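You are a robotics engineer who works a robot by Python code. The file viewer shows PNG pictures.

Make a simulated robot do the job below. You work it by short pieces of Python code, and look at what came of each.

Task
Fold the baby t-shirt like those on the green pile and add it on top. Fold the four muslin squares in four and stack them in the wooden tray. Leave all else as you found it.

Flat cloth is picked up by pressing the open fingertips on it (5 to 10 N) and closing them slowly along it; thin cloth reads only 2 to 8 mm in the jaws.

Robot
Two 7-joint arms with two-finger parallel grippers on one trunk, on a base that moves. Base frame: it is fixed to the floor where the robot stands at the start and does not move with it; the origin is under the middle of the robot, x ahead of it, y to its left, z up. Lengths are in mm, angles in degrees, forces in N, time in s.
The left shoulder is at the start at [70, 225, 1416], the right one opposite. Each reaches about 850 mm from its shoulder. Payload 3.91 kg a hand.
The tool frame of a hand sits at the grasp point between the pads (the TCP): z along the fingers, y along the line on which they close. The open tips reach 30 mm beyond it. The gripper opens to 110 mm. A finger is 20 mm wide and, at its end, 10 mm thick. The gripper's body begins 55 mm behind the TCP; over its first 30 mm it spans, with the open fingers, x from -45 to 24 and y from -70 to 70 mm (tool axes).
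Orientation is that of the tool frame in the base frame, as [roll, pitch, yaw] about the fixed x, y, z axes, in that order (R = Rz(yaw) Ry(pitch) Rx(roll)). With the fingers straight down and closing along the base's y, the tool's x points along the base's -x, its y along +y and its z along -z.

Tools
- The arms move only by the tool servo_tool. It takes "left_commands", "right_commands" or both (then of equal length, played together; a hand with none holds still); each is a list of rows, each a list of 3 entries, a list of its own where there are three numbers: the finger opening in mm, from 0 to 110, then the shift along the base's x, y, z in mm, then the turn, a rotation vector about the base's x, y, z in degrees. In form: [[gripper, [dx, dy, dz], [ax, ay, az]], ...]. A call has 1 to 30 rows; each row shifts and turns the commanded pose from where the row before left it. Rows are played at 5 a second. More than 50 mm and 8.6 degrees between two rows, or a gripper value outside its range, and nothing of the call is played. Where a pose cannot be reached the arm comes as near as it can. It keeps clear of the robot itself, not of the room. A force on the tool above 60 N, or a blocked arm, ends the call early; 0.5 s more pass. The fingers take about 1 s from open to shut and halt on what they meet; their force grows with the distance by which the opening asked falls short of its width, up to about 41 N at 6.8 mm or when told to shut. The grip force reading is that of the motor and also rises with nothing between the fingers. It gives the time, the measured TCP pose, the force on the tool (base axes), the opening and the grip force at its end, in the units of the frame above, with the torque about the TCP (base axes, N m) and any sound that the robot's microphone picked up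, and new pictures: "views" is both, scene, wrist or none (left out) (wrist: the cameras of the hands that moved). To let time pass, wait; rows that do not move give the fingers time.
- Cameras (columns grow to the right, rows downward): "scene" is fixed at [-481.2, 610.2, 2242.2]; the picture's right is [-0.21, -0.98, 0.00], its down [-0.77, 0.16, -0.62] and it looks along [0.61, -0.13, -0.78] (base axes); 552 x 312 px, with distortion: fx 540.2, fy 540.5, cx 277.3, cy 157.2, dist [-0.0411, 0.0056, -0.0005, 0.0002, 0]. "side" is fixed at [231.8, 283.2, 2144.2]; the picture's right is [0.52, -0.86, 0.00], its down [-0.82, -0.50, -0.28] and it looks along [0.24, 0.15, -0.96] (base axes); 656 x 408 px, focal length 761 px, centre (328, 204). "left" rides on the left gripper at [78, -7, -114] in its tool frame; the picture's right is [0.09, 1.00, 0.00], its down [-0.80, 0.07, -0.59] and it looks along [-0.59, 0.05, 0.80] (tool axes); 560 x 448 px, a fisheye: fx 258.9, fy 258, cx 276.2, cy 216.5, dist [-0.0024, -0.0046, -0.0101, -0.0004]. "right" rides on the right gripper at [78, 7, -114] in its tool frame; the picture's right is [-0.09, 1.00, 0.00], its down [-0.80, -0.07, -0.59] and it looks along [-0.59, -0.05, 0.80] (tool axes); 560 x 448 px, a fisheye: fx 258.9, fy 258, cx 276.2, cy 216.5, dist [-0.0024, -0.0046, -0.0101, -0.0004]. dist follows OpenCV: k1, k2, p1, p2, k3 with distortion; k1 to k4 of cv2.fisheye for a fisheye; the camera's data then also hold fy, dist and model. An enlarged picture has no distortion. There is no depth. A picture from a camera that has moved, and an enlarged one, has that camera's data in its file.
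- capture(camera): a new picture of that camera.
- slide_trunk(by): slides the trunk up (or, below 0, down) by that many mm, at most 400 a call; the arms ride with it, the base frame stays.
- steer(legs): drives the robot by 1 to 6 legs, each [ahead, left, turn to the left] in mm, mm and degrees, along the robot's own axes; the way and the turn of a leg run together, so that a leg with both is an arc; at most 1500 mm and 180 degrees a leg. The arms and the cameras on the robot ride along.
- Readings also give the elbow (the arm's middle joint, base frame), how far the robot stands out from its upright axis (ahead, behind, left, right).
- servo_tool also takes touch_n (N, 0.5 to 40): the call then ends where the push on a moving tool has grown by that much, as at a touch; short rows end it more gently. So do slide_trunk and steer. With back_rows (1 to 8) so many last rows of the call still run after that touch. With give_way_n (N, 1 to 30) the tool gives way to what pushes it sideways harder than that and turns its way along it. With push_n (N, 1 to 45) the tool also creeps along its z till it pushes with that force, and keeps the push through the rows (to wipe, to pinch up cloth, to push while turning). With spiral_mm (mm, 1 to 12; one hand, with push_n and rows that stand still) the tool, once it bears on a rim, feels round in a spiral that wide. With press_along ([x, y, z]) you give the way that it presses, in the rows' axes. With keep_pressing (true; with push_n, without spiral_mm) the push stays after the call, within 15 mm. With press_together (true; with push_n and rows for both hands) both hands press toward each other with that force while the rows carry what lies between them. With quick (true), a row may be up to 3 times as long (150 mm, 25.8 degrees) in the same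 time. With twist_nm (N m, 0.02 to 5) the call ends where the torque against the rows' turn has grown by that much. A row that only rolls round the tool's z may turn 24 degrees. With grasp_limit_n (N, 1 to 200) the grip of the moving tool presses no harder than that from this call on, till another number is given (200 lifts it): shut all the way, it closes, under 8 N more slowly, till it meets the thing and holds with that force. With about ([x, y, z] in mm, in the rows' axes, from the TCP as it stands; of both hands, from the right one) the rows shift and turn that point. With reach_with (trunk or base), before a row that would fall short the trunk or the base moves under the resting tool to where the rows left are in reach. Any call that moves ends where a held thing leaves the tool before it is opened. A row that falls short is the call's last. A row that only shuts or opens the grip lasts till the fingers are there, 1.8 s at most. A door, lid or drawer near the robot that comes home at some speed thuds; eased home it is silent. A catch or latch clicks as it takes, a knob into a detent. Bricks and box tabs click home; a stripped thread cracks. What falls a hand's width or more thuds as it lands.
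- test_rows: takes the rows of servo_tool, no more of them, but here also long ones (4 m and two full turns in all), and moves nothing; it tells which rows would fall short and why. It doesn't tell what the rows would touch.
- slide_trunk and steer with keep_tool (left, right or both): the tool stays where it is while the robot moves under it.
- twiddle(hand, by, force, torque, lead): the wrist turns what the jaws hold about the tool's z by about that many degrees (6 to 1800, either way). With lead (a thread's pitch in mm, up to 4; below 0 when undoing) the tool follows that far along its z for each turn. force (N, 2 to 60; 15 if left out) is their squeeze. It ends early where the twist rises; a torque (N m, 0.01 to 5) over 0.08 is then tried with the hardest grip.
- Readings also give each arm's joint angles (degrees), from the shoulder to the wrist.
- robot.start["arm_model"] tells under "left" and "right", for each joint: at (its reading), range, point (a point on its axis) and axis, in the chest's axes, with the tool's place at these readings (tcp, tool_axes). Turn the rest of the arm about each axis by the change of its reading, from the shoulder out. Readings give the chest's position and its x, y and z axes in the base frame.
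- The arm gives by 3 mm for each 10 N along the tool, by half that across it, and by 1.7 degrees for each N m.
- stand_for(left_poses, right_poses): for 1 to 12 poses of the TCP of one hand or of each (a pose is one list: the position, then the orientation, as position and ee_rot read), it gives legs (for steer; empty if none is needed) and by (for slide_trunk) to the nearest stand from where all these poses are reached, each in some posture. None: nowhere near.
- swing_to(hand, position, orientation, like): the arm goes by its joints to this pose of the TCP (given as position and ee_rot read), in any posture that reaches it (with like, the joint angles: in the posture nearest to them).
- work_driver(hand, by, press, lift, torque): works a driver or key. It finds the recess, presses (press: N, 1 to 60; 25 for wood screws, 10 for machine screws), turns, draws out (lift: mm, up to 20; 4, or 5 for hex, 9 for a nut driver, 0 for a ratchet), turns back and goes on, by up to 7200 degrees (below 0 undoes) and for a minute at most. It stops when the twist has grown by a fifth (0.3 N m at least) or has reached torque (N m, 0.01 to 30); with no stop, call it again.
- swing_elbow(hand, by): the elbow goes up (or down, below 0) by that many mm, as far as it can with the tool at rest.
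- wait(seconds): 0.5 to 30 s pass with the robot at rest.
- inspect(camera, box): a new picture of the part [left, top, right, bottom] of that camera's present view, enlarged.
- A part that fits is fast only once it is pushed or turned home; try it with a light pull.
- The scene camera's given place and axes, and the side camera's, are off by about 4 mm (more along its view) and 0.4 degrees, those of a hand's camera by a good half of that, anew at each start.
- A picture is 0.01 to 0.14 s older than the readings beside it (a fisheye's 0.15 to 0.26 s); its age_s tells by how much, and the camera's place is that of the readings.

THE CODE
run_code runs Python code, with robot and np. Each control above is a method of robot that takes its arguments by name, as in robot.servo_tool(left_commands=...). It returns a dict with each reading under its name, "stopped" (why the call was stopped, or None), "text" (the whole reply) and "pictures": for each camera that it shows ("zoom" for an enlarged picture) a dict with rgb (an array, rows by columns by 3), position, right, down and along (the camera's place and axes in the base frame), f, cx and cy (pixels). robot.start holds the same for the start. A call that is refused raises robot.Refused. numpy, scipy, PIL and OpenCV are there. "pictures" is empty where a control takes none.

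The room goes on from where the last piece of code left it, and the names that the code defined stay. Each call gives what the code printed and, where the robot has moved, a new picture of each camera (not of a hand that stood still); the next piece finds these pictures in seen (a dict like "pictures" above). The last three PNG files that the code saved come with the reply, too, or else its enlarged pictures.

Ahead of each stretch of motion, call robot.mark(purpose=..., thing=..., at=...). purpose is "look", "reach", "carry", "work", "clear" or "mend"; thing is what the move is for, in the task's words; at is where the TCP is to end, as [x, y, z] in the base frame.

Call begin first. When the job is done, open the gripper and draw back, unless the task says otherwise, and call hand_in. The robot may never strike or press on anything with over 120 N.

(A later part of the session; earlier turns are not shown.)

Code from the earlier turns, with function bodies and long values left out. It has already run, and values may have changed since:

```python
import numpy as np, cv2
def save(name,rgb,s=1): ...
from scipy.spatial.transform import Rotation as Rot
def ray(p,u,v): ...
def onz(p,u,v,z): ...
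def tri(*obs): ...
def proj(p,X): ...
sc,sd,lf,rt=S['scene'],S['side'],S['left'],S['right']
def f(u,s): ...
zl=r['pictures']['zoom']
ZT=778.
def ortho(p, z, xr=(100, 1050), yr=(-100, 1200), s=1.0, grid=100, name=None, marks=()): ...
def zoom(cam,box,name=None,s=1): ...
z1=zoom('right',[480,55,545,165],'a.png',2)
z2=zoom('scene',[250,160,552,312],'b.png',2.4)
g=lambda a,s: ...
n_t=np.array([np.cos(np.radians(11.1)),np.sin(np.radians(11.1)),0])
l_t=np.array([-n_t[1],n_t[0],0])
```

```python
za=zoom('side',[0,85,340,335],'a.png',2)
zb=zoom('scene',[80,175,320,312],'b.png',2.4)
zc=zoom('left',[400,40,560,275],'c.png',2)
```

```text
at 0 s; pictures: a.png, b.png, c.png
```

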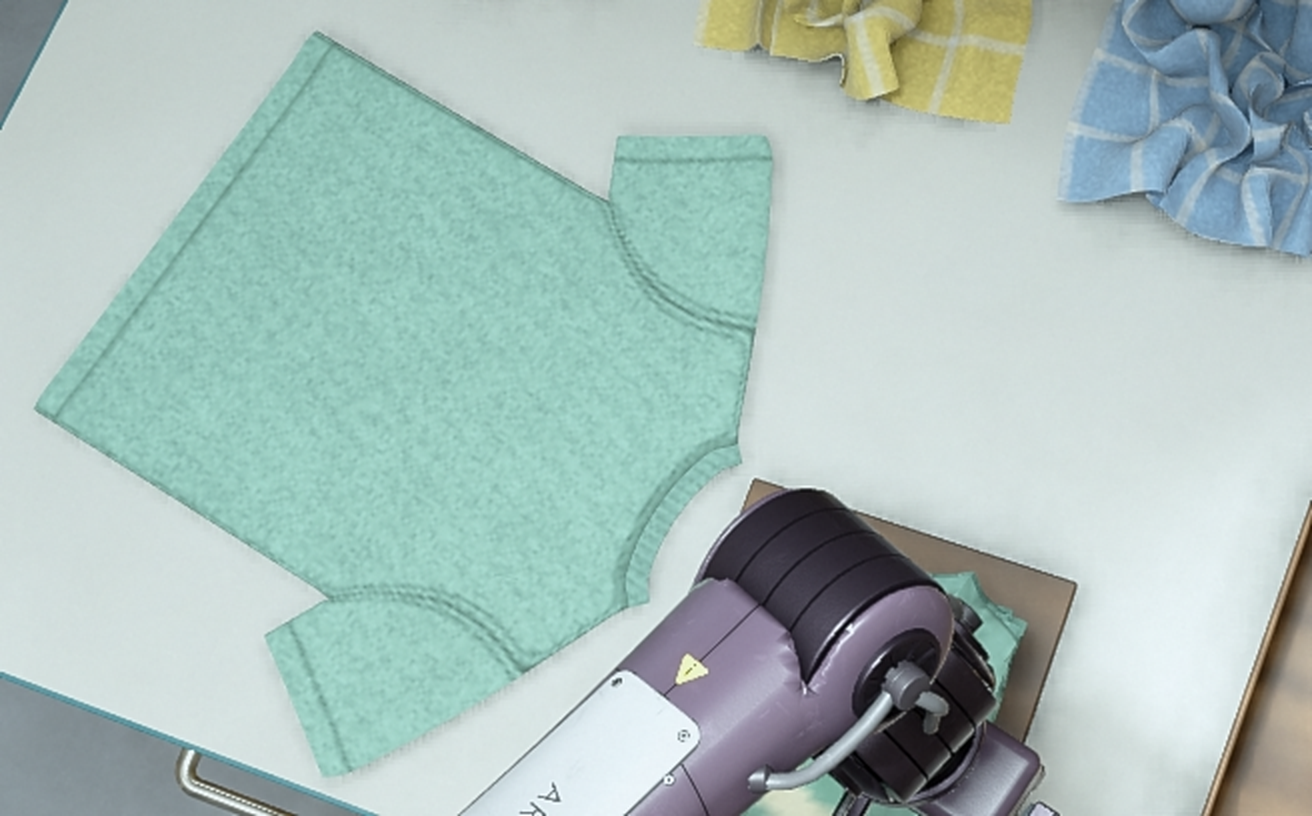

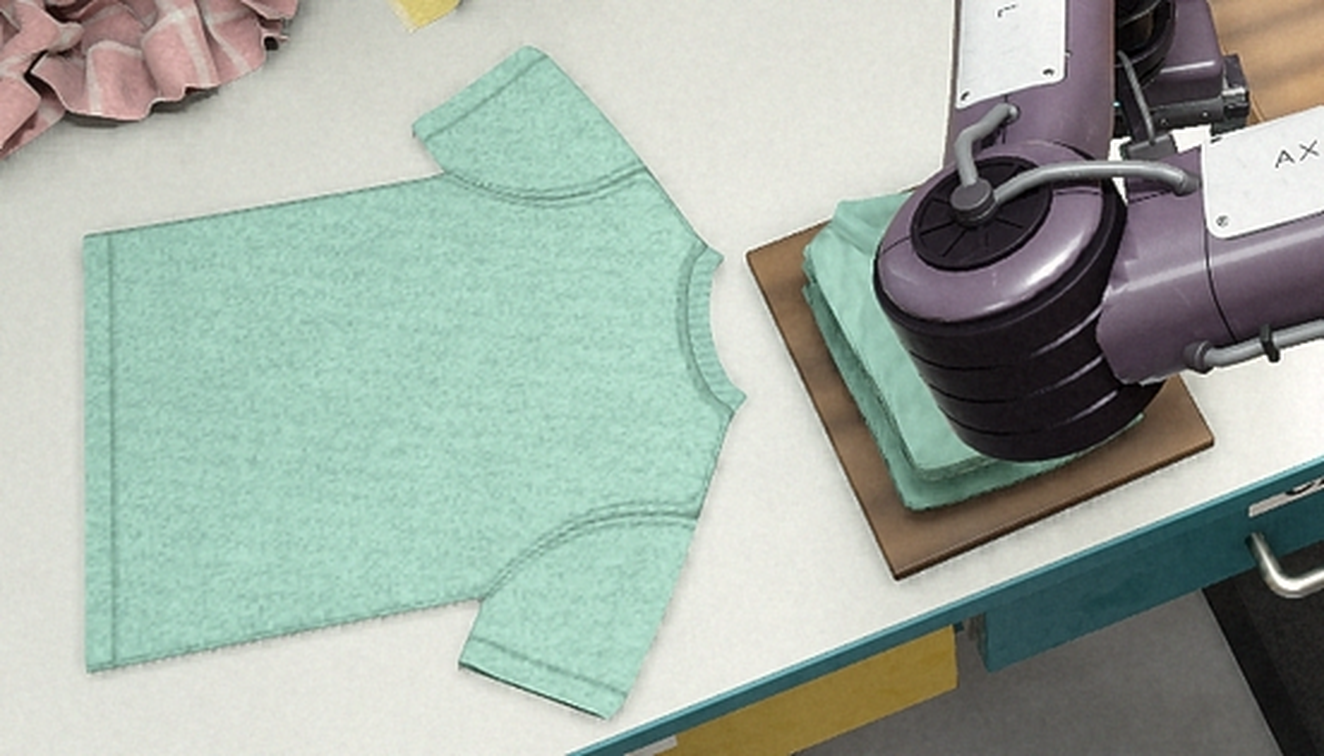

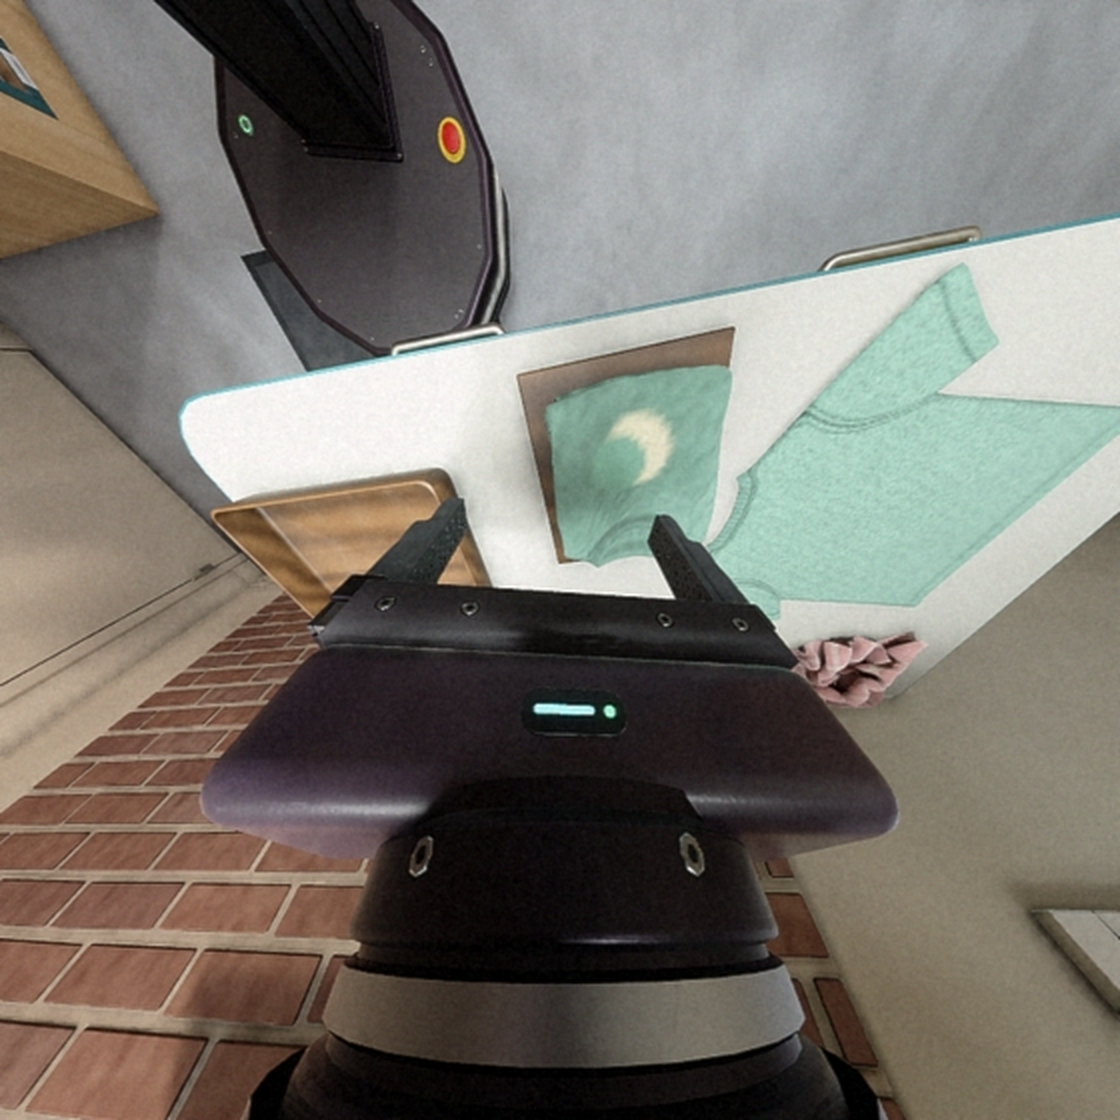

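```python
from scipy.optimize import least_squares
# observations: name -> list of (cam, picture, u, v, sigma_px)
O={
'hemF':[('side',za,*g((317,31),2),1),('scene',zb,*g((84,236),2.4),1),('left',zc,*g((915,606),2),1)],
'hemN':[('side',za,*g((34,408),2),1),('scene',zb,*g((87,671),2.4),1)],
'pitF':[('side',za,*g((609,202),2),1),('scene',zb,*g((443,175),2.4),1)],
'pitN':[('side',za,*g((329,598),2),1),('scene',zb,*g((482,599),2.4),1),('left',zc,*g((941,393),2),1)],
'slFa':[('side',za,*g((617,137),2),1),('scene',zb,*g((412,127),2.4),1.5)],
'slNa':[('side',za,*g((264,635),2),1),('scene',zb,*g((459,661),2.4),1.5),('left',zc,*g((999,343),2),1.5)],
'colF':[('side',za,*g((742,462),2),1),('scene',zb,*g((724,259),2.4),1)],
'colN':[('side',za,*g((649,601),2),1),('scene',zb,*g((747,397),2.4),1),('left',zl,441,366,1.5)],
'bFL':[('side',za,*g((754,479),2),1),('scene',zb,*g((747,254),2.4),1)],
'bFR':[('side',za,*g((1077,583),2),1),('left',zl,116,527,1.5),('right',z1,*g((468,1115),2),2)],
'bNR':[('side',sd,*g((638,840),2.2),.7),('left',zl,40,184,1.5),('right',z1,*g((606,655),2),2),('scene',zb,*g((1213,438),2.4),1)],
'bNL':[('left',zl,436,97,1.5),('scene',zb,*g((896,571),2.4),1)],
}
cams=['side','scene','left','right']
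def corr(p,c6):
    q=dict(p);R=Rot.from_rotvec(np.radians(c6[3:])).as_matrix()
    q['position']=np.array(p['position'])+c6[:3]
    for k in('right','down','along'): q[k]=R@np.array(p[k])
    return q
names=list(O)
X0=np.array([tri(*[(o[1],o[2],o[3]) for o in O[n]])[0] for n in names])
def res(v):
    C=v[:24].reshape(4,6);zt,zb_=v[24:26];P=v[26:].reshape(-1,3);r=[]
    for i,c in enumerate(cams):
        s=(4,.3) if i<2 else (2,.16)
        r+=list(C[i,:3]/s[0])+list(C[i,3:]/s[1])
    for n,X in zip(names,P):
        for c,p,u,w,s in O[n]:
            r+=list((proj(corr(p,C[cams.index(c)]),X)-[u,w])/s)
        r.append((X[2]-zb_)/.3 if n[0]=='b' else (X[2]-zt)/1.5)
    return np.array(r)
sol=least_squares(res,np.r_[np.zeros(24),790,800,X0.ravel()])
C=sol.x[:24].reshape(4,6);print(C.round(2),sol.x[24:26],sol.cost)
cov=np.linalg.inv(sol.jac.T@sol.jac);print(np.sqrt(np.diag(cov))[24:29])
for n,X in zip(names,sol.x[26:].reshape(-1,3)):print(n,X.round(1))
```

```text
[[-2.28 -0.78 -0.02 -0.08  0.23  0.22]
 [ 0.46 -1.53  0.92 -0.3  -0.1  -0.06]
 [ 0.68  0.08 -0.99 -0.07  0.01 -0.04]
 [-0.23  0.5   0.76  0.05  0.03 -0.02]] [806.72240312 813.12384945] 7.978567387082734
[2.74000328 2.49847743 2.64577819 3.18452572 2.97807749]
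hemF [515.8 974.4 807.6]
hemN [248.  973.9 806.8]
pitF [516.8 769.8 806.2]
pitN [246.7 770.6 806.2]
slFa [552.3 787.  807. ]
slNa [211.6 786.9 807.6]
colF [427.5 619.1 806.2]
colN [335.4 618.6 806. ]
bFL [422.5 606.2 813.1]
bFR [465.3 423.7 813.2]
bNR [254.8 375.1 813.1]
bNL [213.3 556.8 813.1]
at 0 s; pictures: none, as the robot has not moved
```

```python
ZT=804.
CC={'side':C[0].copy(),'scene':C[1].copy()}
def fx(p,cam): return corr(p,CC[cam]) if cam in CC else p
def cap(cam): return fx(robot.capture(camera=cam)['pictures'][cam],cam)
def zoom(cam,box,name=None,s=1):
    p=robot.inspect(camera=cam,box=[float(b) for b in box])['pictures']['zoom']
    if name: save(name,p['rgb'],s)
    return fx(p,cam)
sdc=fx(sd,'side');scc=fx(sc,'scene')
ortho(sdc,ZT,name='a.png')
ortho(corr(zl,C[2]),868,xr=(200,500),yr=(350,650),s=3,grid=50,name='b.png')
for uv in [(0,640),(290,748),(660,893)]: print('near edge',onz(sdc,*g(uv,2.2),ZT).round(0))
for uv in [(760,68),(1330,256),(1160,870),(0,270),(138,0)]: print('other',onz(sdc,*g(uv,2.2),ZT).round(0))
for uv in [(84,410),(152,778),(797,196),(475,778),(1000,563)]: print('scene',onz(scc,*g(uv,2.5),ZT).round(0))
for z in (1380,1400,1420,1440):
    print(z,[round(onz(sdc,*g(a,2.2),z)@n_t) for a in [(760,8),(1440,230)]],[round(onz(scc,*g(a,2.5),z)@n_t) for a in [(30,190),(700,5)]])
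AM=robot.start['arm_model']
def fk(h,q,full=False):
    m=AM[h];R=np.eye(3);t=np.zeros(3);pts=[]
    for a,p,q0,qi in zip(m['axis'],m['point'],m['at'],q):
        a=np.array(a)/np.linalg.norm(a);p=np.array(p)
        pts.append(R@p+t)
        Ri=Rot.from_rotvec(a*np.radians(qi-q0)).as_matrix()
        t=t+R@(p-Ri@p);R=R@Ri
    P=R@np.array(m['tcp'])+t;Rt=R@np.array(m['tool_axes']).T
    return (P,Rt,pts) if full else (P,Rt)
st=robot.start
Rc=np.array(st['chest axes']).T;pc=np.array(st['chest position'])
for h in('left','right'):
    P,R_,pts=fk(h,st[h+'_joint angles'],True);print(Rc@P+pc,Rot.from_matrix(Rc@R_).as_euler('xyz',degrees=True))
    print([round(np.linalg.norm(pts[i]-pts[j])) for i,j in[(1,3),(3,5),(3,4),(4,5)]],np.linalg.norm(P-pts[5]))
```

```text
near edge [120. 899. 804.]
near edge [171. 649. 804.]
near edge [230. 340. 804.]
other [880. 640. 804.]
other [980. 128. 804.]
other [446.  18. 804.]
other [ 374. 1099.  804.]
other [ 646. 1156.  804.]
scene [ 781. 1177.  804.]
scene [ 226. 1070.  804.]
scene [986. 124. 804.]
scene [153. 715. 804.]
scene [296.  46. 804.]
1380 [715, 715] [742, 758]
1400 [704, 703] [717, 732]
1420 [692, 692] [691, 706]
1440 [681, 681] [666, 681]
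[344.60857316 418.5355216  981.77536216] [-178.90970383   -1.66554084  177.76283706]
[301, 311, 286, 75] 190.04833595880055
[ 390.01950542   30.32883473 1050.90392845] [ 179.47783512   -1.20427904 -179.70406697]
[301, 361, 286, 75] 189.979051479736
at 0 s; pictures: a.png, b.png
```

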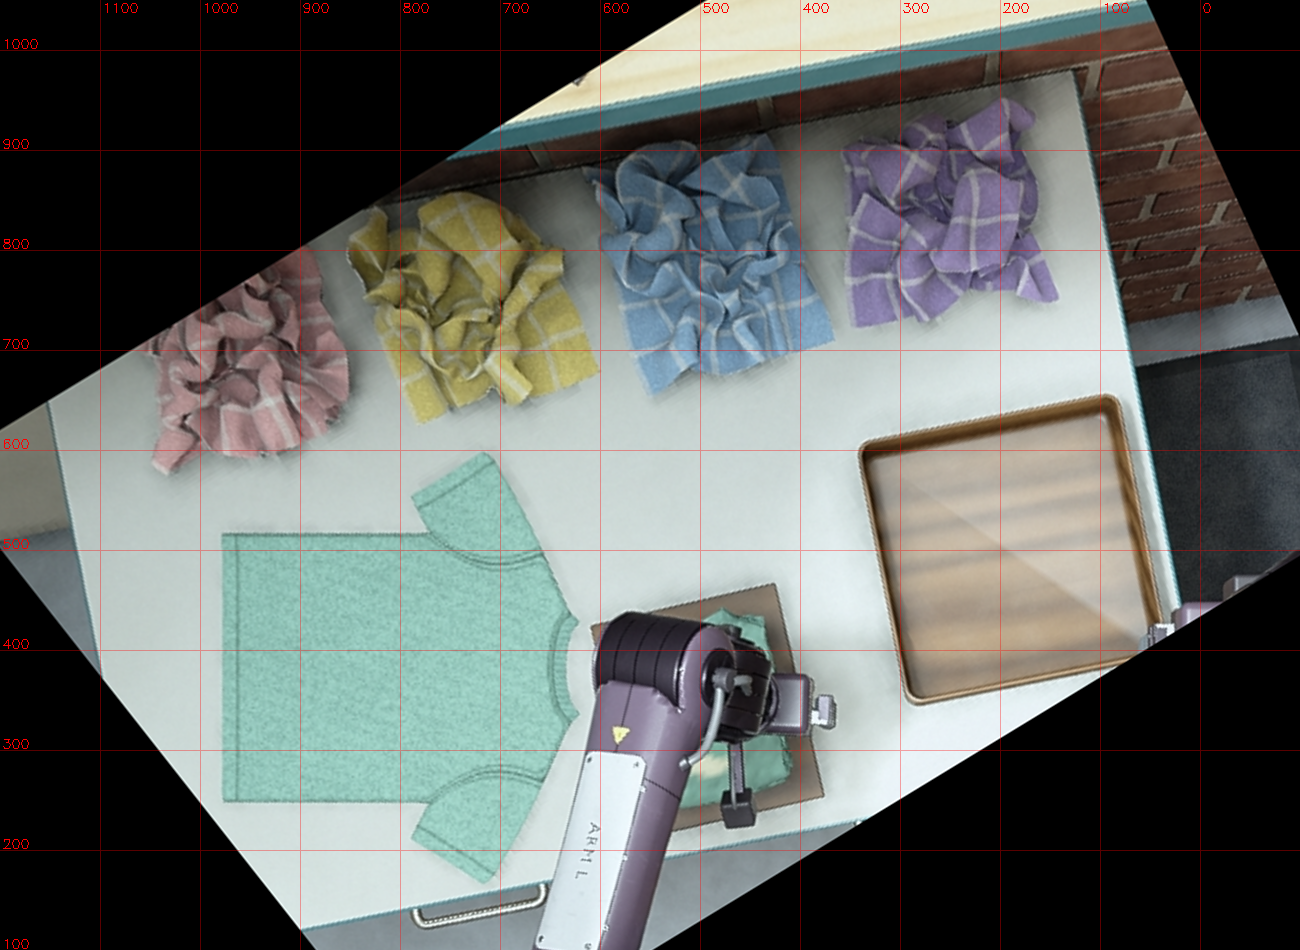

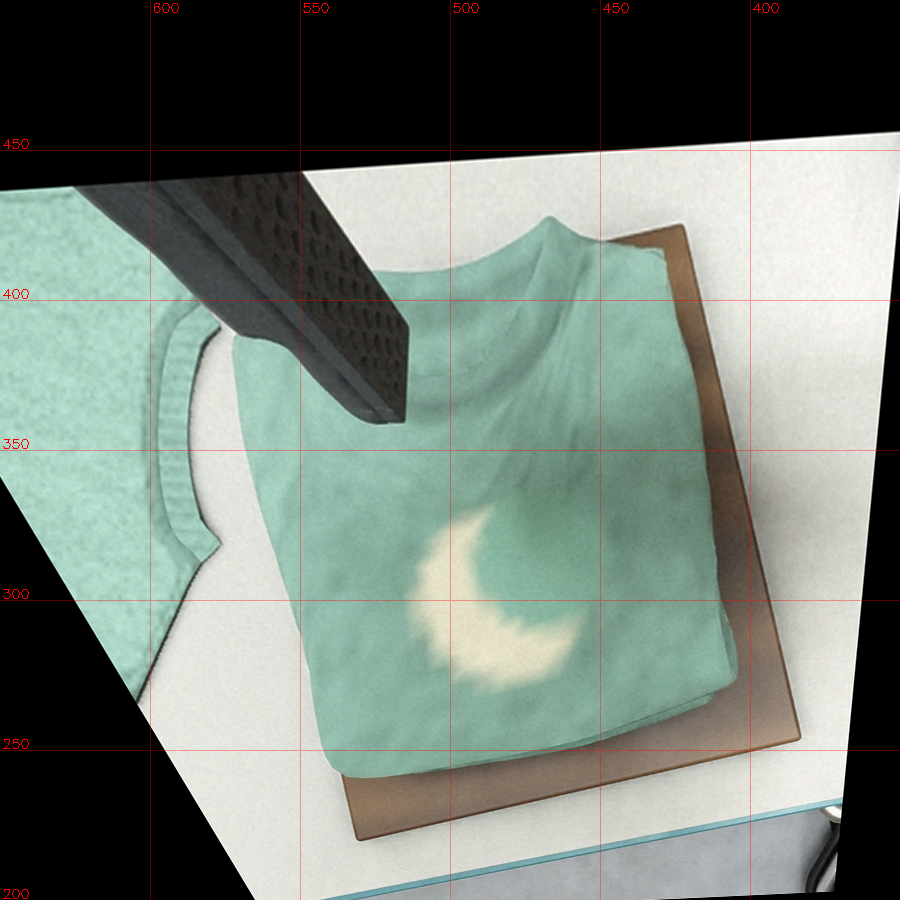

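```python
def Rof(e): return Rot.from_euler('xyz',e,degrees=True).as_matrix()
def draw_hand(im,p,P,R,w,col,s):
    for sy in(-1,1):
        pts=[P+R@np.array([x,sy*y,z]) for x,y,z in[(-10,w/2,30),(10,w/2,30),(10,w/2+10,30),(-10,w/2+10,30)]]
        cv2.polylines(im,[((proj(p,np.array(pts))+.5)*s-.5).astype(np.int32)],True,col,1)
    for q in ([78,0,-114],[0,0,-190]):
        c=(proj(p,P+R@np.array(q))+.5)*s-.5;cv2.circle(im,tuple(int(a) for a in c),4,col,-1)
for cam,box,nm in(('side',[190,225,370,400],'a.png'),('scene',[370,80,490,180],'b.png')):
    p=zoom(cam,box);s=2
    im=cv2.resize(p['rgb'].astype(np.uint8),None,fx=s,fy=s,interpolation=cv2.INTER_CUBIC)
    for h in('left','right'):
        draw_hand(im,p,np.array(st[h+'_position']),Rof(st[h+'_ee_rot']),110,(0,255,0),s)
        P,R_=fk(h,st[h+'_joint angles']);draw_hand(im,p,Rc@P+pc,Rc@R_,110,(255,0,0),s)
    save(nm,im)
r=robot.test_rows(left_commands=[[110,[0,0,0],[0,0,0]]]);print(r['text'])
print(robot.capture(camera='left')['text'])
```

```text
every row is in reach
taken
at 0 s; pictures: scene, side, a.png, b.png
```

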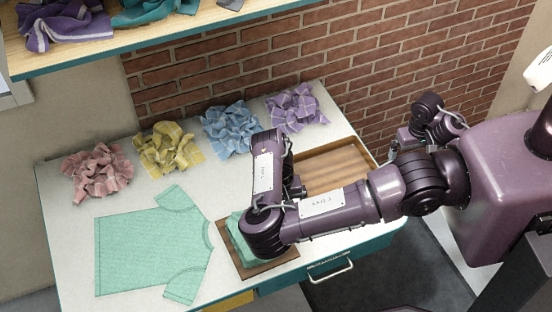

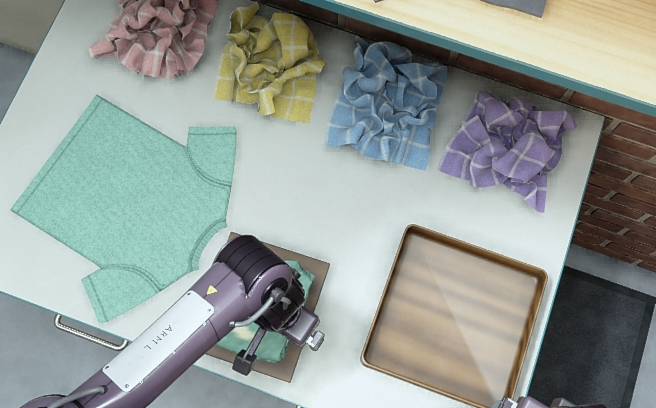

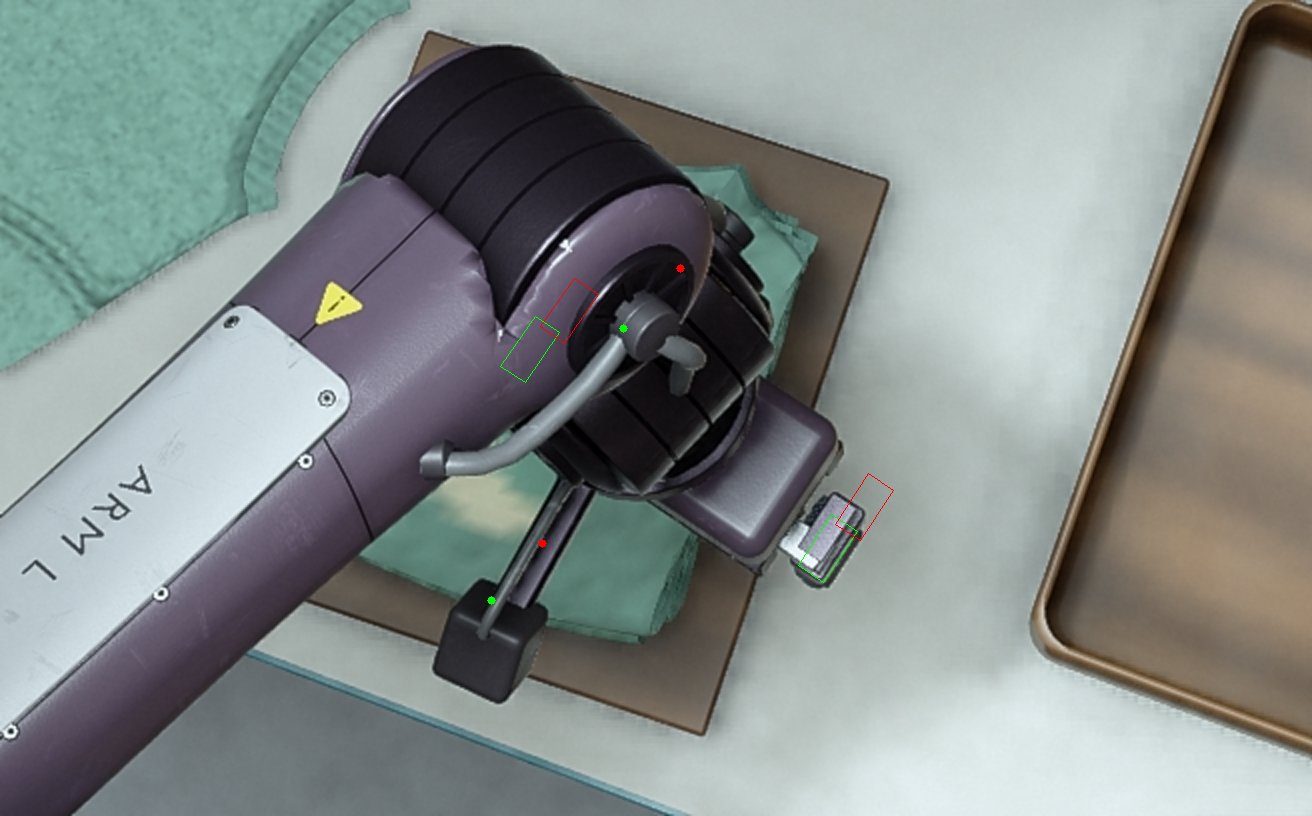

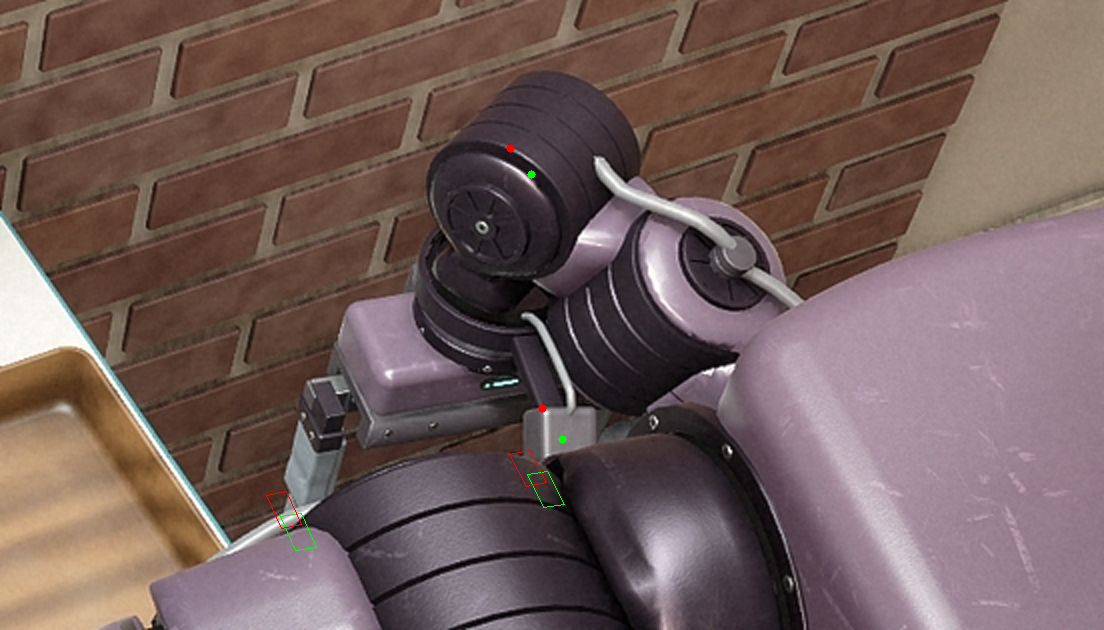

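```python
_A={h:(np.array(AM[h]['axis'])/np.linalg.norm(AM[h]['axis'],axis=1)[:,None],np.array(AM[h]['point']),np.array(AM[h]['at']),np.array(AM[h]['range']),np.array(AM[h]['tcp']),Rot.from_matrix(np.array(AM[h]['tool_axes']).T).as_matrix()) for h in AM}
def _rod(a,t):
    K=np.array([[0,-a[2],a[1]],[a[2],0,-a[0]],[-a[1],a[0],0]]);return np.eye(3)+np.sin(t)*K+(1-np.cos(t))*K@K
def fkj(h,q):
    ax,pt,q0,rg,tcp,Rt=_A[h];R=np.eye(3);t=np.zeros(3);Ps=[];As=[]
    for i in range(7):
        Ps.append(R@pt[i]+t);As.append(R@ax[i]);Ri=_rod(ax[i],np.radians(q[i]-q0[i]));t=t+R@(pt[i]-Ri@pt[i]);R=R@Ri
    P=R@tcp+t;Ps=np.array(Ps);As=np.array(As)
    return P,R@Rt,np.vstack([np.cross(As,P-Ps).T/200,As.T]),Ps
def ik(h,P,R,q,it=60,marg=4):
    rg=_A[h][3];lo=rg[:,0]+marg;hi=rg[:,1]-marg;q=np.clip(np.array(q,float),lo,hi)
    for k in range(it):
        p,r,J,Ps=fkj(h,q);e=np.r_[(P-p)/200,Rot.from_matrix(R@r.T).as_rotvec()]
        if np.linalg.norm(e)<2e-3:break
        w=np.ones(7)
        for _ in range(3):
            Jw=J*w;dq=w*(Jw.T@np.linalg.solve(Jw@Jw.T+1e-3*np.eye(6),e))
            bad=((q<=lo)&(dq<0))|((q>=hi)&(dq>0))
            if not bad.any():break
            w[bad]=0
        dq=np.degrees(dq);dq*=min(1,15/max(abs(dq).max(),1e-9));q=np.clip(q+dq,lo,hi)
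    return q,np.linalg.norm(e),Ps
def Rz(a): return Rot.from_euler('z',a,degrees=True).as_matrix()
R0=np.diag([-1.,1,-1])
def toolR(yaw,lean=0,leandir=0):
    # fingers down, camera toward yaw+180; lean: tips swung toward heading leandir
    ax=np.array([np.sin(np.radians(leandir)),-np.cos(np.radians(leandir)),0])
    return Rot.from_rotvec(ax*np.radians(lean)).as_matrix()@Rz(yaw)@R0
seeds={'left':[AM['left']['at'],[20,30,0,80,0,-90,0],[30,60,-20,70,-50,-40,90],[30,10,20,60,0,-80,-30]],'right':[AM['right']['at'],[20,30,0,80,0,-90,0],[30,60,20,70,50,-40,-90],[30,60,-20,70,-50,-40,90]]}
for h in('left','right'):
    for q in ([0,0,0,90,0,0,0],[0,0,0,90,0,-90,0],[0,60,0,90,0,0,0],[0,60,0,90,-60,0,0],[0,60,0,90,60,0,0]):
        p,r,J,Ps=fkj(h,q);print(h,q,p.round(0),r[:,2].round(2),r[:,0].round(2),Ps[3].round(0))
for dz in(0,-120,-240):
    print('trunk',dz)
    for x in range(750,150,-50):
        s=''
        for y in range(600,-350,-50):
            P=np.array([x+28,y,834-1418-dz])
            ok=any(ik('left',P,toolR(0),q0,40)[1]<5e-3 for q0 in seeds['left'][:3])
            s+='#' if ok else '.'
        print(x,s)
```

```text
left [0, 0, 0, 90, 0, 0, 0] [ 662.  222. -335.] [ 1.   -0.   -0.02] [-0.02  0.   -1.  ] [ 112.  223. -304.]
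left [0, 0, 0, 90, 0, -90, 0] [ 468.  223. -521.] [-0.02  0.   -1.  ] [-1.    0.    0.02] [ 112.  223. -304.]
left [0, 60, 0, 90, 0, 0, 0] [ 665.  499. -175.] [ 1.   -0.   -0.02] [-0.01  0.87 -0.5 ] [ 115.  482. -154.]
left [0, 60, 0, 90, -60, 0, 0] [ 528.  385. -371.] [ 0.49 -0.43 -0.76] [-0.01  0.87 -0.5 ] [ 115.  482. -154.]
left [0, 60, 0, 90, 60, 0, 0] [536. 614.  27.] [0.51 0.43 0.74] [-0.01  0.87 -0.5 ] [ 115.  482. -154.]
right [0, 0, 0, 90, 0, 0, 0] [ 661. -227. -336.] [ 1.    0.   -0.02] [-0.02  0.   -1.  ] [ 112. -228. -305.]
right [0, 0, 0, 90, 0, -90, 0] [ 468. -227. -522.] [-0.02  0.   -1.  ] [-1.   -0.    0.02] [ 112. -228. -305.]
right [0, 60, 0, 90, 0, 0, 0] [ 665. -505. -177.] [ 1.    0.   -0.02] [-0.01 -0.86 -0.5 ] [ 115. -488. -156.]
right [0, 60, 0, 90, -60, 0, 0] [ 528. -390. -373.] [ 0.48  0.43 -0.76] [-0.01 -0.86 -0.5 ] [ 115. -488. -156.]
right [0, 60, 0, 90, 60, 0, 0] [ 536. -620.   24.] [ 0.51 -0.43  0.74] [-0.01 -0.86 -0.5 ] [ 115. -488. -156.]
trunk 0
750 ...................
700 ...................
650 ...................
600 .......###.........
550 ...##########......
500 ..############.....
450 .##############....
400 ################...
350 ################...
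300 ################...
250 #################..
200 #################..
trunk -120
750 ...................
700 ...................
650 .....#######.......
600 ..############.....
550 .#############.....
500 ###############....
450 ###############....
400 ################...
350 ################...
300 #################..
250 #################..
200 #################..
trunk -240
750 ...................
700 .....######........
650 ..###########......
600 .############......
550 ##############.....
500 ###############....
450 ################...
400 ###########....#...
350 ##########.........
300 #########..........
250 ######.............
200 #####..............
at 0 s; pictures: none, as the robot has not moved
```

```python
from scipy.interpolate import PchipInterpolator
from scipy.spatial.transform import Slerp
ST=dict(robot.start)
def upd(r,show=True):
    for k,v in r.items():
        if k not in('pictures','text'): ST[k]=v
    if show:
        s='t=%.1f stop=%s'%(r.get('clock',-1),r.get('stopped'))
        for h in('left','right'):
            if h+'_position' in r: s+='\n %s p=%s rot=%s F=%s w=%s gf=%s q=%s el=%s'%(h[0],r[h+'_position'],r[h+'_ee_rot'],r[h+'_contact_force'],r[h+'_grip_width'],r[h+'_gripper_force'],r[h+'_joint angles'],r[h+'_elbow'])
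        print(s)
        extra=[l for l in r['text'].split('\n') if not any(l.startswith(k) for k in('left_','right_','clock','trunk travel','robot x','stands out','chest'))]
        if extra: print(' |',' / '.join(extra))
    return r
GR={'left':110.,'right':110.}
def pose(h): return np.array(ST[h+'_position'],float),Rof(ST[h+'_ee_rot'])
def ease(t): return t*t*(3-2*t)
def ease2(t,a=.25):
    v=1/(1-a)
    return np.where(t<a,v*t*t/(2*a),np.where(t>1-a,1-v*(1-t)**2/(2*a),v*(t-a/2)))
def spline(h,wps,ts=None):
    # wps: list of (pos,R or None,grip or None); starts at the present pose
    P,R=pose(h);Ps=[P];Rs=[R];Gs=[GR[h]]
    for p,r,gq in wps:
        Ps.append(np.array(p,float));Rs.append(Rs[-1] if r is None else r);Gs.append(Gs[-1] if gq is None else gq)
    if ts is None:
        d=[max(np.linalg.norm(Ps[i+1]-Ps[i]),5.5*np.degrees(Rot.from_matrix(Rs[i+1]@Rs[i].T).magnitude()),1e-3) for i in range(len(wps))]
        ts=np.cumsum(d)/sum(d)
    ts=np.r_[0,ts]
    fp=PchipInterpolator(ts,np.array(Ps));sl=Slerp(ts,Rot.from_matrix(np.array(Rs)))
    return lambda s:(fp(s),sl(min(max(s,0),ts[-1])).as_matrix(),float(np.interp(s,ts,Gs)))
def mkrows(h,path,ss,start=None):
    P,R=start or pose(h);rows=[]
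    for s in ss:
        p,r,gq=path(float(s))
        rows.append([round(float(gq),1),[float(a) for a in p-P],[float(a) for a in np.degrees(Rot.from_matrix(r@R.T).as_rotvec())]]);P,R=p,r
    return rows
def plan(paths,n=None,vmax=48,wmax=8.3):
    for m in ([n] if n else range(2,200)):
        ss=ease2(np.arange(1,m+1)/m)
        rows={h:mkrows(h,p,ss) for h,p in paths.items()}
        if n or all(np.linalg.norm(r[1])<=vmax and np.linalg.norm(r[2])<=wmax for rr in rows.values() for r in rr):break
    return rows
def test(rows):
    n=len(next(iter(rows.values())))
    if n>30:
        k=int(np.ceil(n/30));new={}
        for h,rr in rows.items():
            new[h]=[]
            for i in range(0,n,k):
                c=rr[i:i+k];Rq=Rot.identity()
                for r in c:Rq=Rot.from_rotvec(np.radians(r[2]))*Rq
                new[h].append([c[-1][0],[float(a) for a in np.sum([r[1] for r in c],0)],[float(a) for a in np.degrees(Rq.as_rotvec())]])
        rows=new
    t=robot.test_rows(**{h+'_commands':r for h,r in rows.items()})['text'];print(n,'rows:',t);return t.startswith('every row is in reach')
def play(rows,show=True,**kw):
    n=len(next(iter(rows.values())))
    for i in range(0,n,30):
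        r=robot.servo_tool(**{h+'_commands':rr[i:i+30] for h,rr in rows.items()},**kw)
        for h,rr in rows.items():GR[h]=rr[i:i+30][-1][0]
        upd(r,show and (i+30>=n or r['stopped'] is not None))
        if r['stopped']:break
    return r
def base(): return np.array(ST['robot x, y, heading'],float)
def drive(x,y,hd,**kw):
    b=base();dth=hd-b[2];d=Rz(-(b[2]+dth/2))@np.array([x-b[0],y-b[1],0]);d/=np.sinc(np.radians(dth)/2/np.pi)
    r=upd(robot.steer(legs=[[float(d[0]),float(d[1]),float(dth)]],**kw));print(base());return r
def mark(p,t,at): robot.mark(purpose=p,thing=t,at=[float(a) for a in at])
mark('reach','baby t-shirt',[255,946,990])
r=drive(-40,740,11)
print(r['text'])
```

```text
t=5.0 stop=None
 l p=[219.6, 1207.5, 988.8] rot=[-179.0, -1.2, -172.5] F=[0.7, 0.3, 0.4] w=110.1 gf=0.1 q=[-7.7, 79.9, -16.8, 107.0, -69.9, -15.4, 102.6] el=[-41.0, 1263.0, 1355.0]
 r p=[328.0, 831.4, 1058.6] rot=[179.4, -0.4, -169.8] F=[-0.9, 0.6, 0.2] w=110.1 gf=0.1 q=[5.2, -4.3, -40.4, 107.5, 1.9, -114.0, 38.4] el=[111.0, 570.0, 1120.0]
[-30.1 736.8  10.1]
clock: 5.0
left_position: [219.6, 1207.5, 988.8]
left_ee_rot: [-179.0, -1.2, -172.5]
left_contact_force: [0.7, 0.3, 0.4]
left_torque: [-0.02, 0.25, 0.16]
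left_grip_width: 110.1
left_gripper_force: 0.1
left_joint angles: [-7.7, 79.9, -16.8, 107.0, -69.9, -15.4, 102.6]
left_elbow: [-41.0, 1263.0, 1355.0]
right_position: [328.0, 831.4, 1058.6]
right_ee_rot: [179.4, -0.4, -169.8]
right_contact_force: [-0.9, 0.6, 0.2]
right_torque: [-0.14, 0.03, -0.08]
right_grip_width: 110.1
right_gripper_force: 0.1
right_joint angles: [5.2, -4.3, -40.4, 107.5, 1.9, -114.0, 38.4]
right_elbow: [111.0, 570.0, 1120.0]
trunk travel left (down, up): [-910.0, 30.0]
robot x, y, heading: [-30.1, 736.8, 10.1]
stands out: [420.0, 260.0, 590.0, 280.0]
chest position: [-29.5, 740.0, 1415.2]
chest axes: [[0.9854, 0.1704, -0.0023], [-0.1704, 0.9854, -0.0013], [0.0021, 0.0017, 1.0]]
at 5 s; pictures: scene, right, left, side
```

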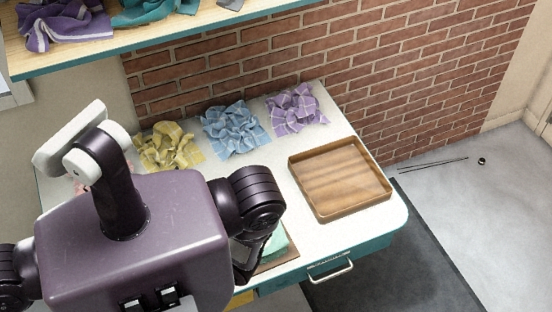

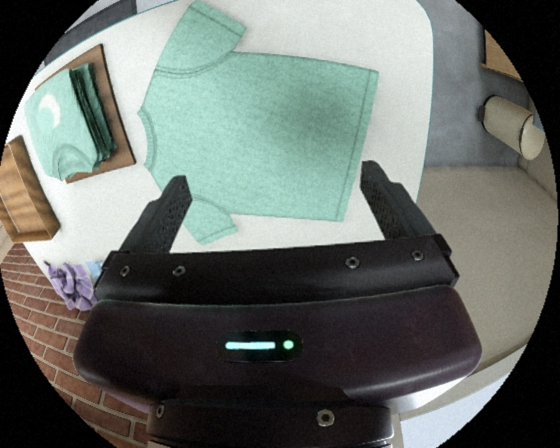

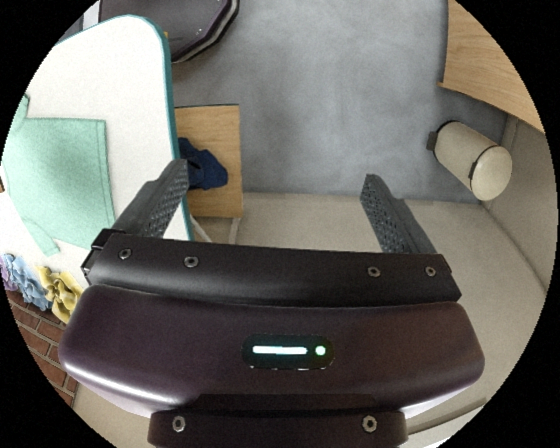

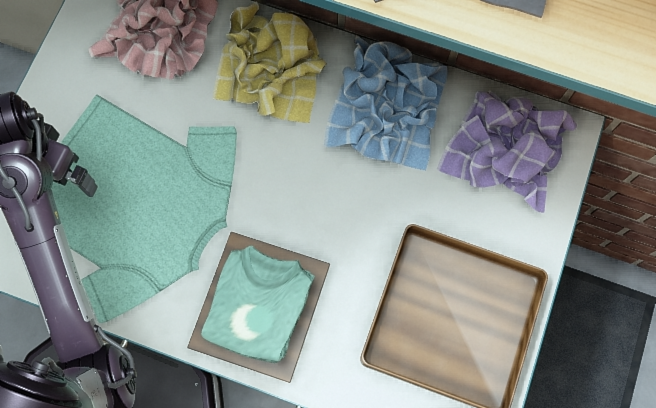

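```python
L1=seen['left'];R1=seen['right']
o,d=ray(L1,243,218);t=(987-o@n_t)/(d@n_t);zs=(o+d*t)[2];print('low shelf z',zs,[(round(onz(L1,u,v,zs)@n_t),round(onz(L1,u,v,zs)@l_t)) for u,v in[(240,104),(176,107)]])
print('floor-wall',onz(L1,300,193,0)@n_t)
zp=zoom('side',[180,225,340,390],'a.png',2)
zq=zoom('right',[25,45,145,185],'b.png',2)
ortho(corr(R1,C[3]),807,xr=(130,640),yr=(560,1040),s=2,grid=50,name='c.png',marks=sol.x[26:].reshape(-1,3)[:8]);
```

```text
low shelf z 250.45912270348015 [(527, 1015), (527, 791)]
floor-wall 1004.9423323579024
at 5 s; pictures: a.png, b.png, c.png
```

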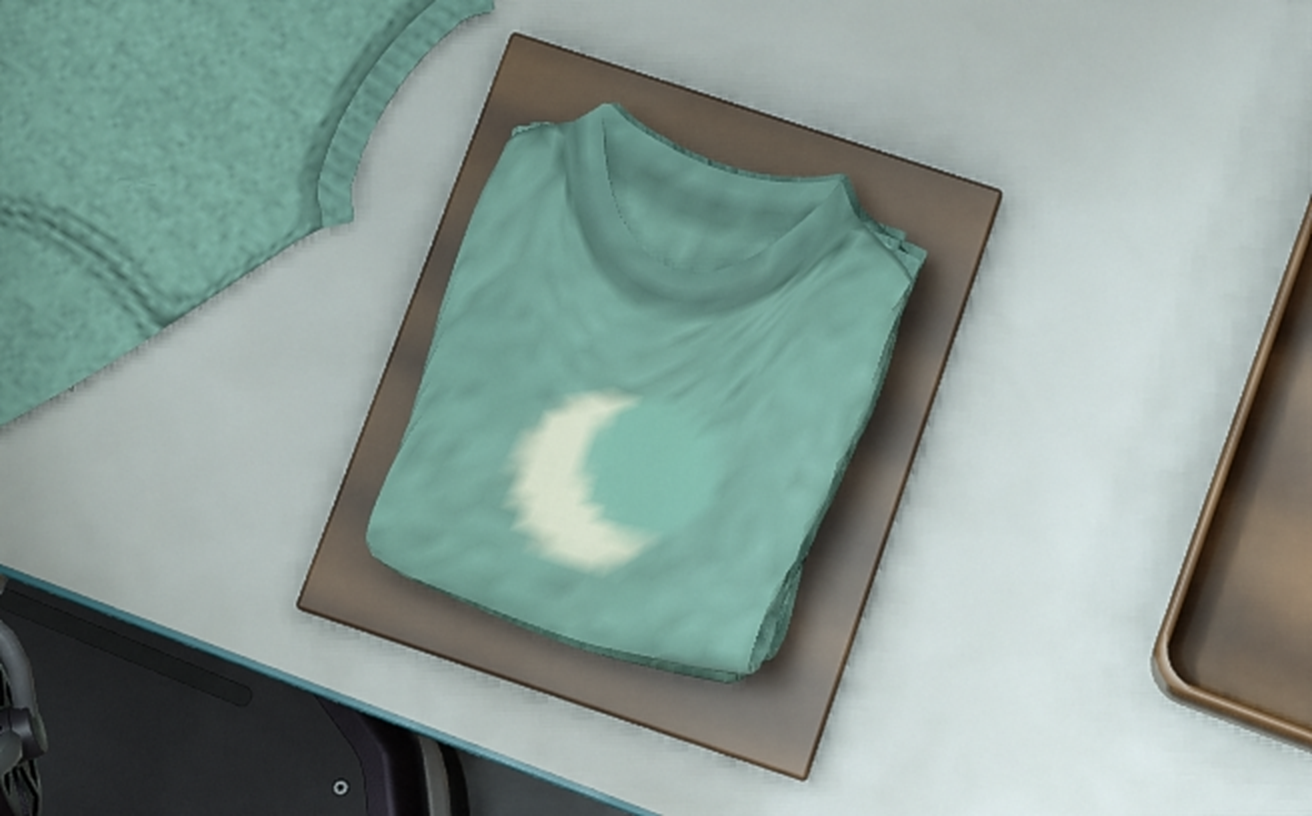

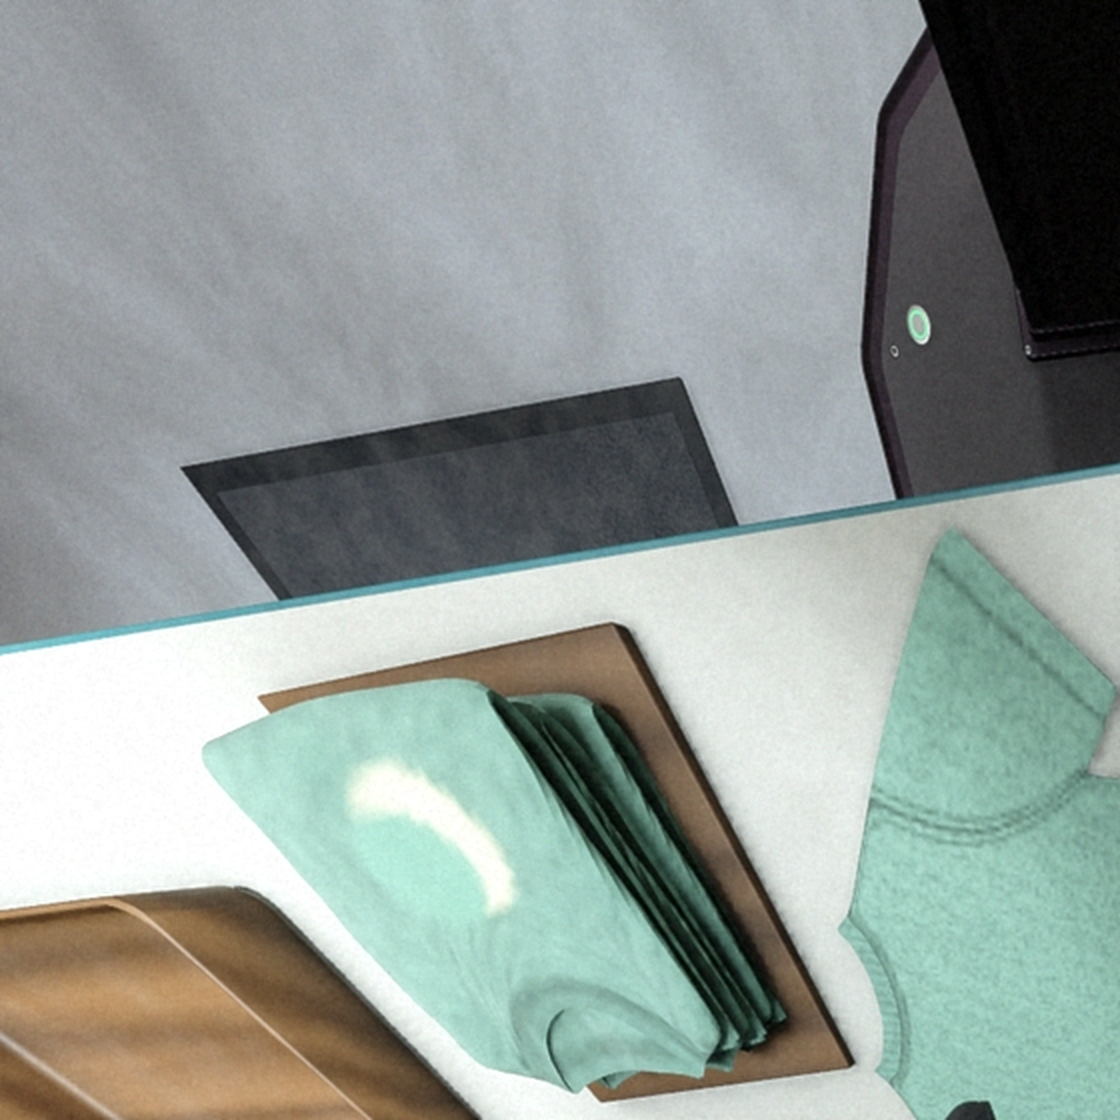

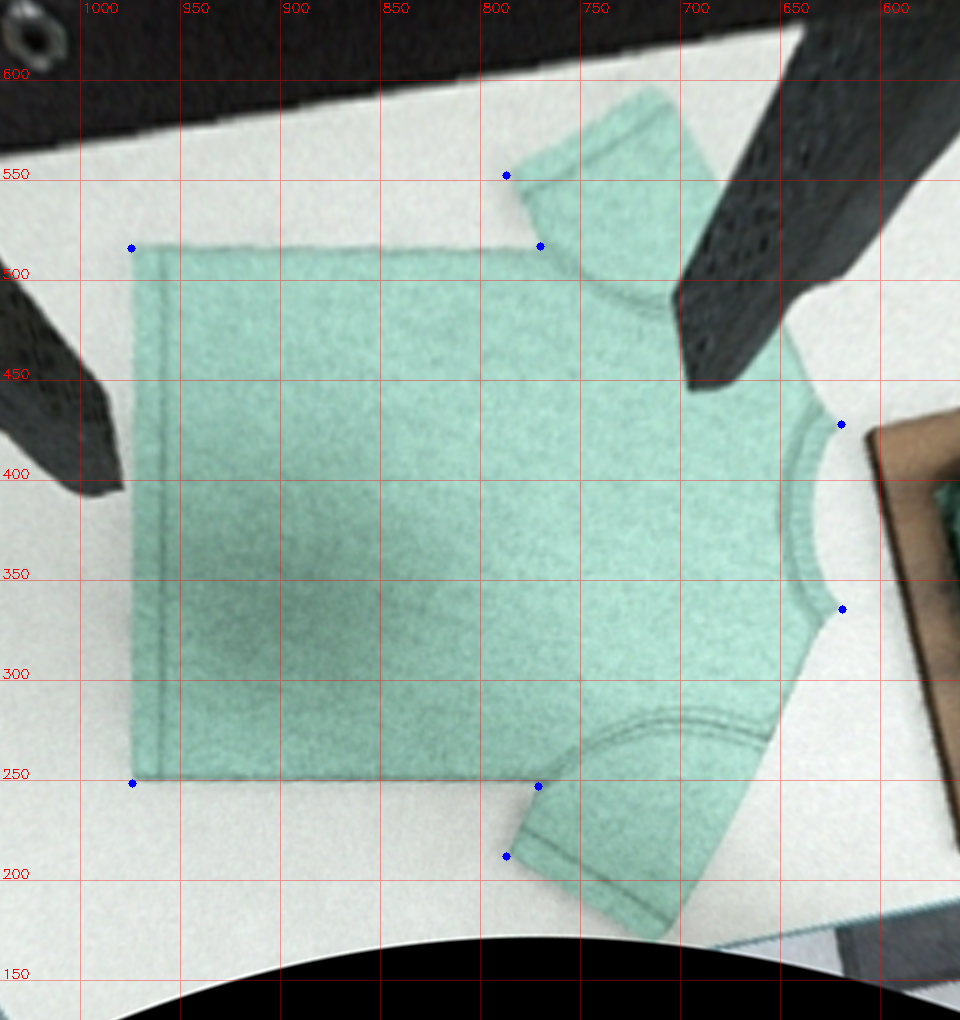

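```python
for uv in[(368,535),(440,310),(512,132),(750,672),(830,490),(920,262),(560,635),(720,168),(610,102),(848,175)]:
    p=onz(zp,*g(uv,2),866);print(uv,p.round(0),round(p@n_t),round(p@l_t))
mark('reach','baby t-shirt',[259,946,846])
r=upd(robot.slide_trunk(by=-110))
RL=toolR(0);RR=toolR(0)
rows=plan({'left':spline('left',[([250,1030,885],None,50),([259,946,846],RL,32)]),'right':spline('right',[([222,760,885],RR,45),([205,748,846],RR,32)])})
if test(rows): play(rows)
```

```text
(368, 535) [244. 539. 866.] 343 482
(440, 310) [320. 561. 866.] 422 489
(512, 132) [385. 574. 866.] 488 489
(750, 672) [273. 405. 866.] 345 345
(830, 490) [338. 414. 866.] 411 341
(920, 262) [420. 429. 866.] 495 340
(560, 635) [250. 466. 866.] 335 409
(720, 168) [412. 506. 866.] 502 417
(610, 102) [412. 551. 866.] 510 461
(848, 175) [433. 466. 866.] 515 374
t=6.9 stop=None
 l p=[218.9, 1208.7, 879.1] rot=[-178.9, -1.2, -172.5] F=[1.0, 1.5, 0.5] w=110.1 gf=0.2 q=[-8.5, 79.8, -15.8, 106.9, -70.2, -15.5, 102.5] el=[-42.0, 1263.0, 1245.0]
 r p=[327.3, 833.0, 949.2] rot=[179.4, -0.3, -169.8] F=[0.6, -1.3, 0.7] w=110.1 gf=0.1 q=[5.2, -4.4, -40.4, 107.5, 1.8, -114.0, 38.6] el=[111.0, 571.0, 1010.0]
8 rows: every row is in reach
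t=10.3 stop=None
 l p=[258.3, 944.9, 845.9] rot=[179.8, 0.2, 179.8] F=[0.4, 1.3, 2.8] w=31.7 gf=0.0 q=[45.7, 45.8, -79.7, 112.7, -79.4, -36.5, 140.6] el=[124.0, 1197.0, 1152.0]
 r p=[204.7, 746.0, 846.3] rot=[-179.7, -0.1, -180.0] F=[0.0, 0.7, 0.7] w=31.0 gf=0.0 q=[-15.1, 19.8, -49.7, 120.0, 6.4, -95.4, 55.9] el=[28.0, 431.0, 1024.0]
 | left joints allow a turn about the tool's z of: [330.0, -30.0] / right joints allow a turn about the tool's z of: [160.0, -50.0]
at 10 s; pictures: scene, right, left, side
```

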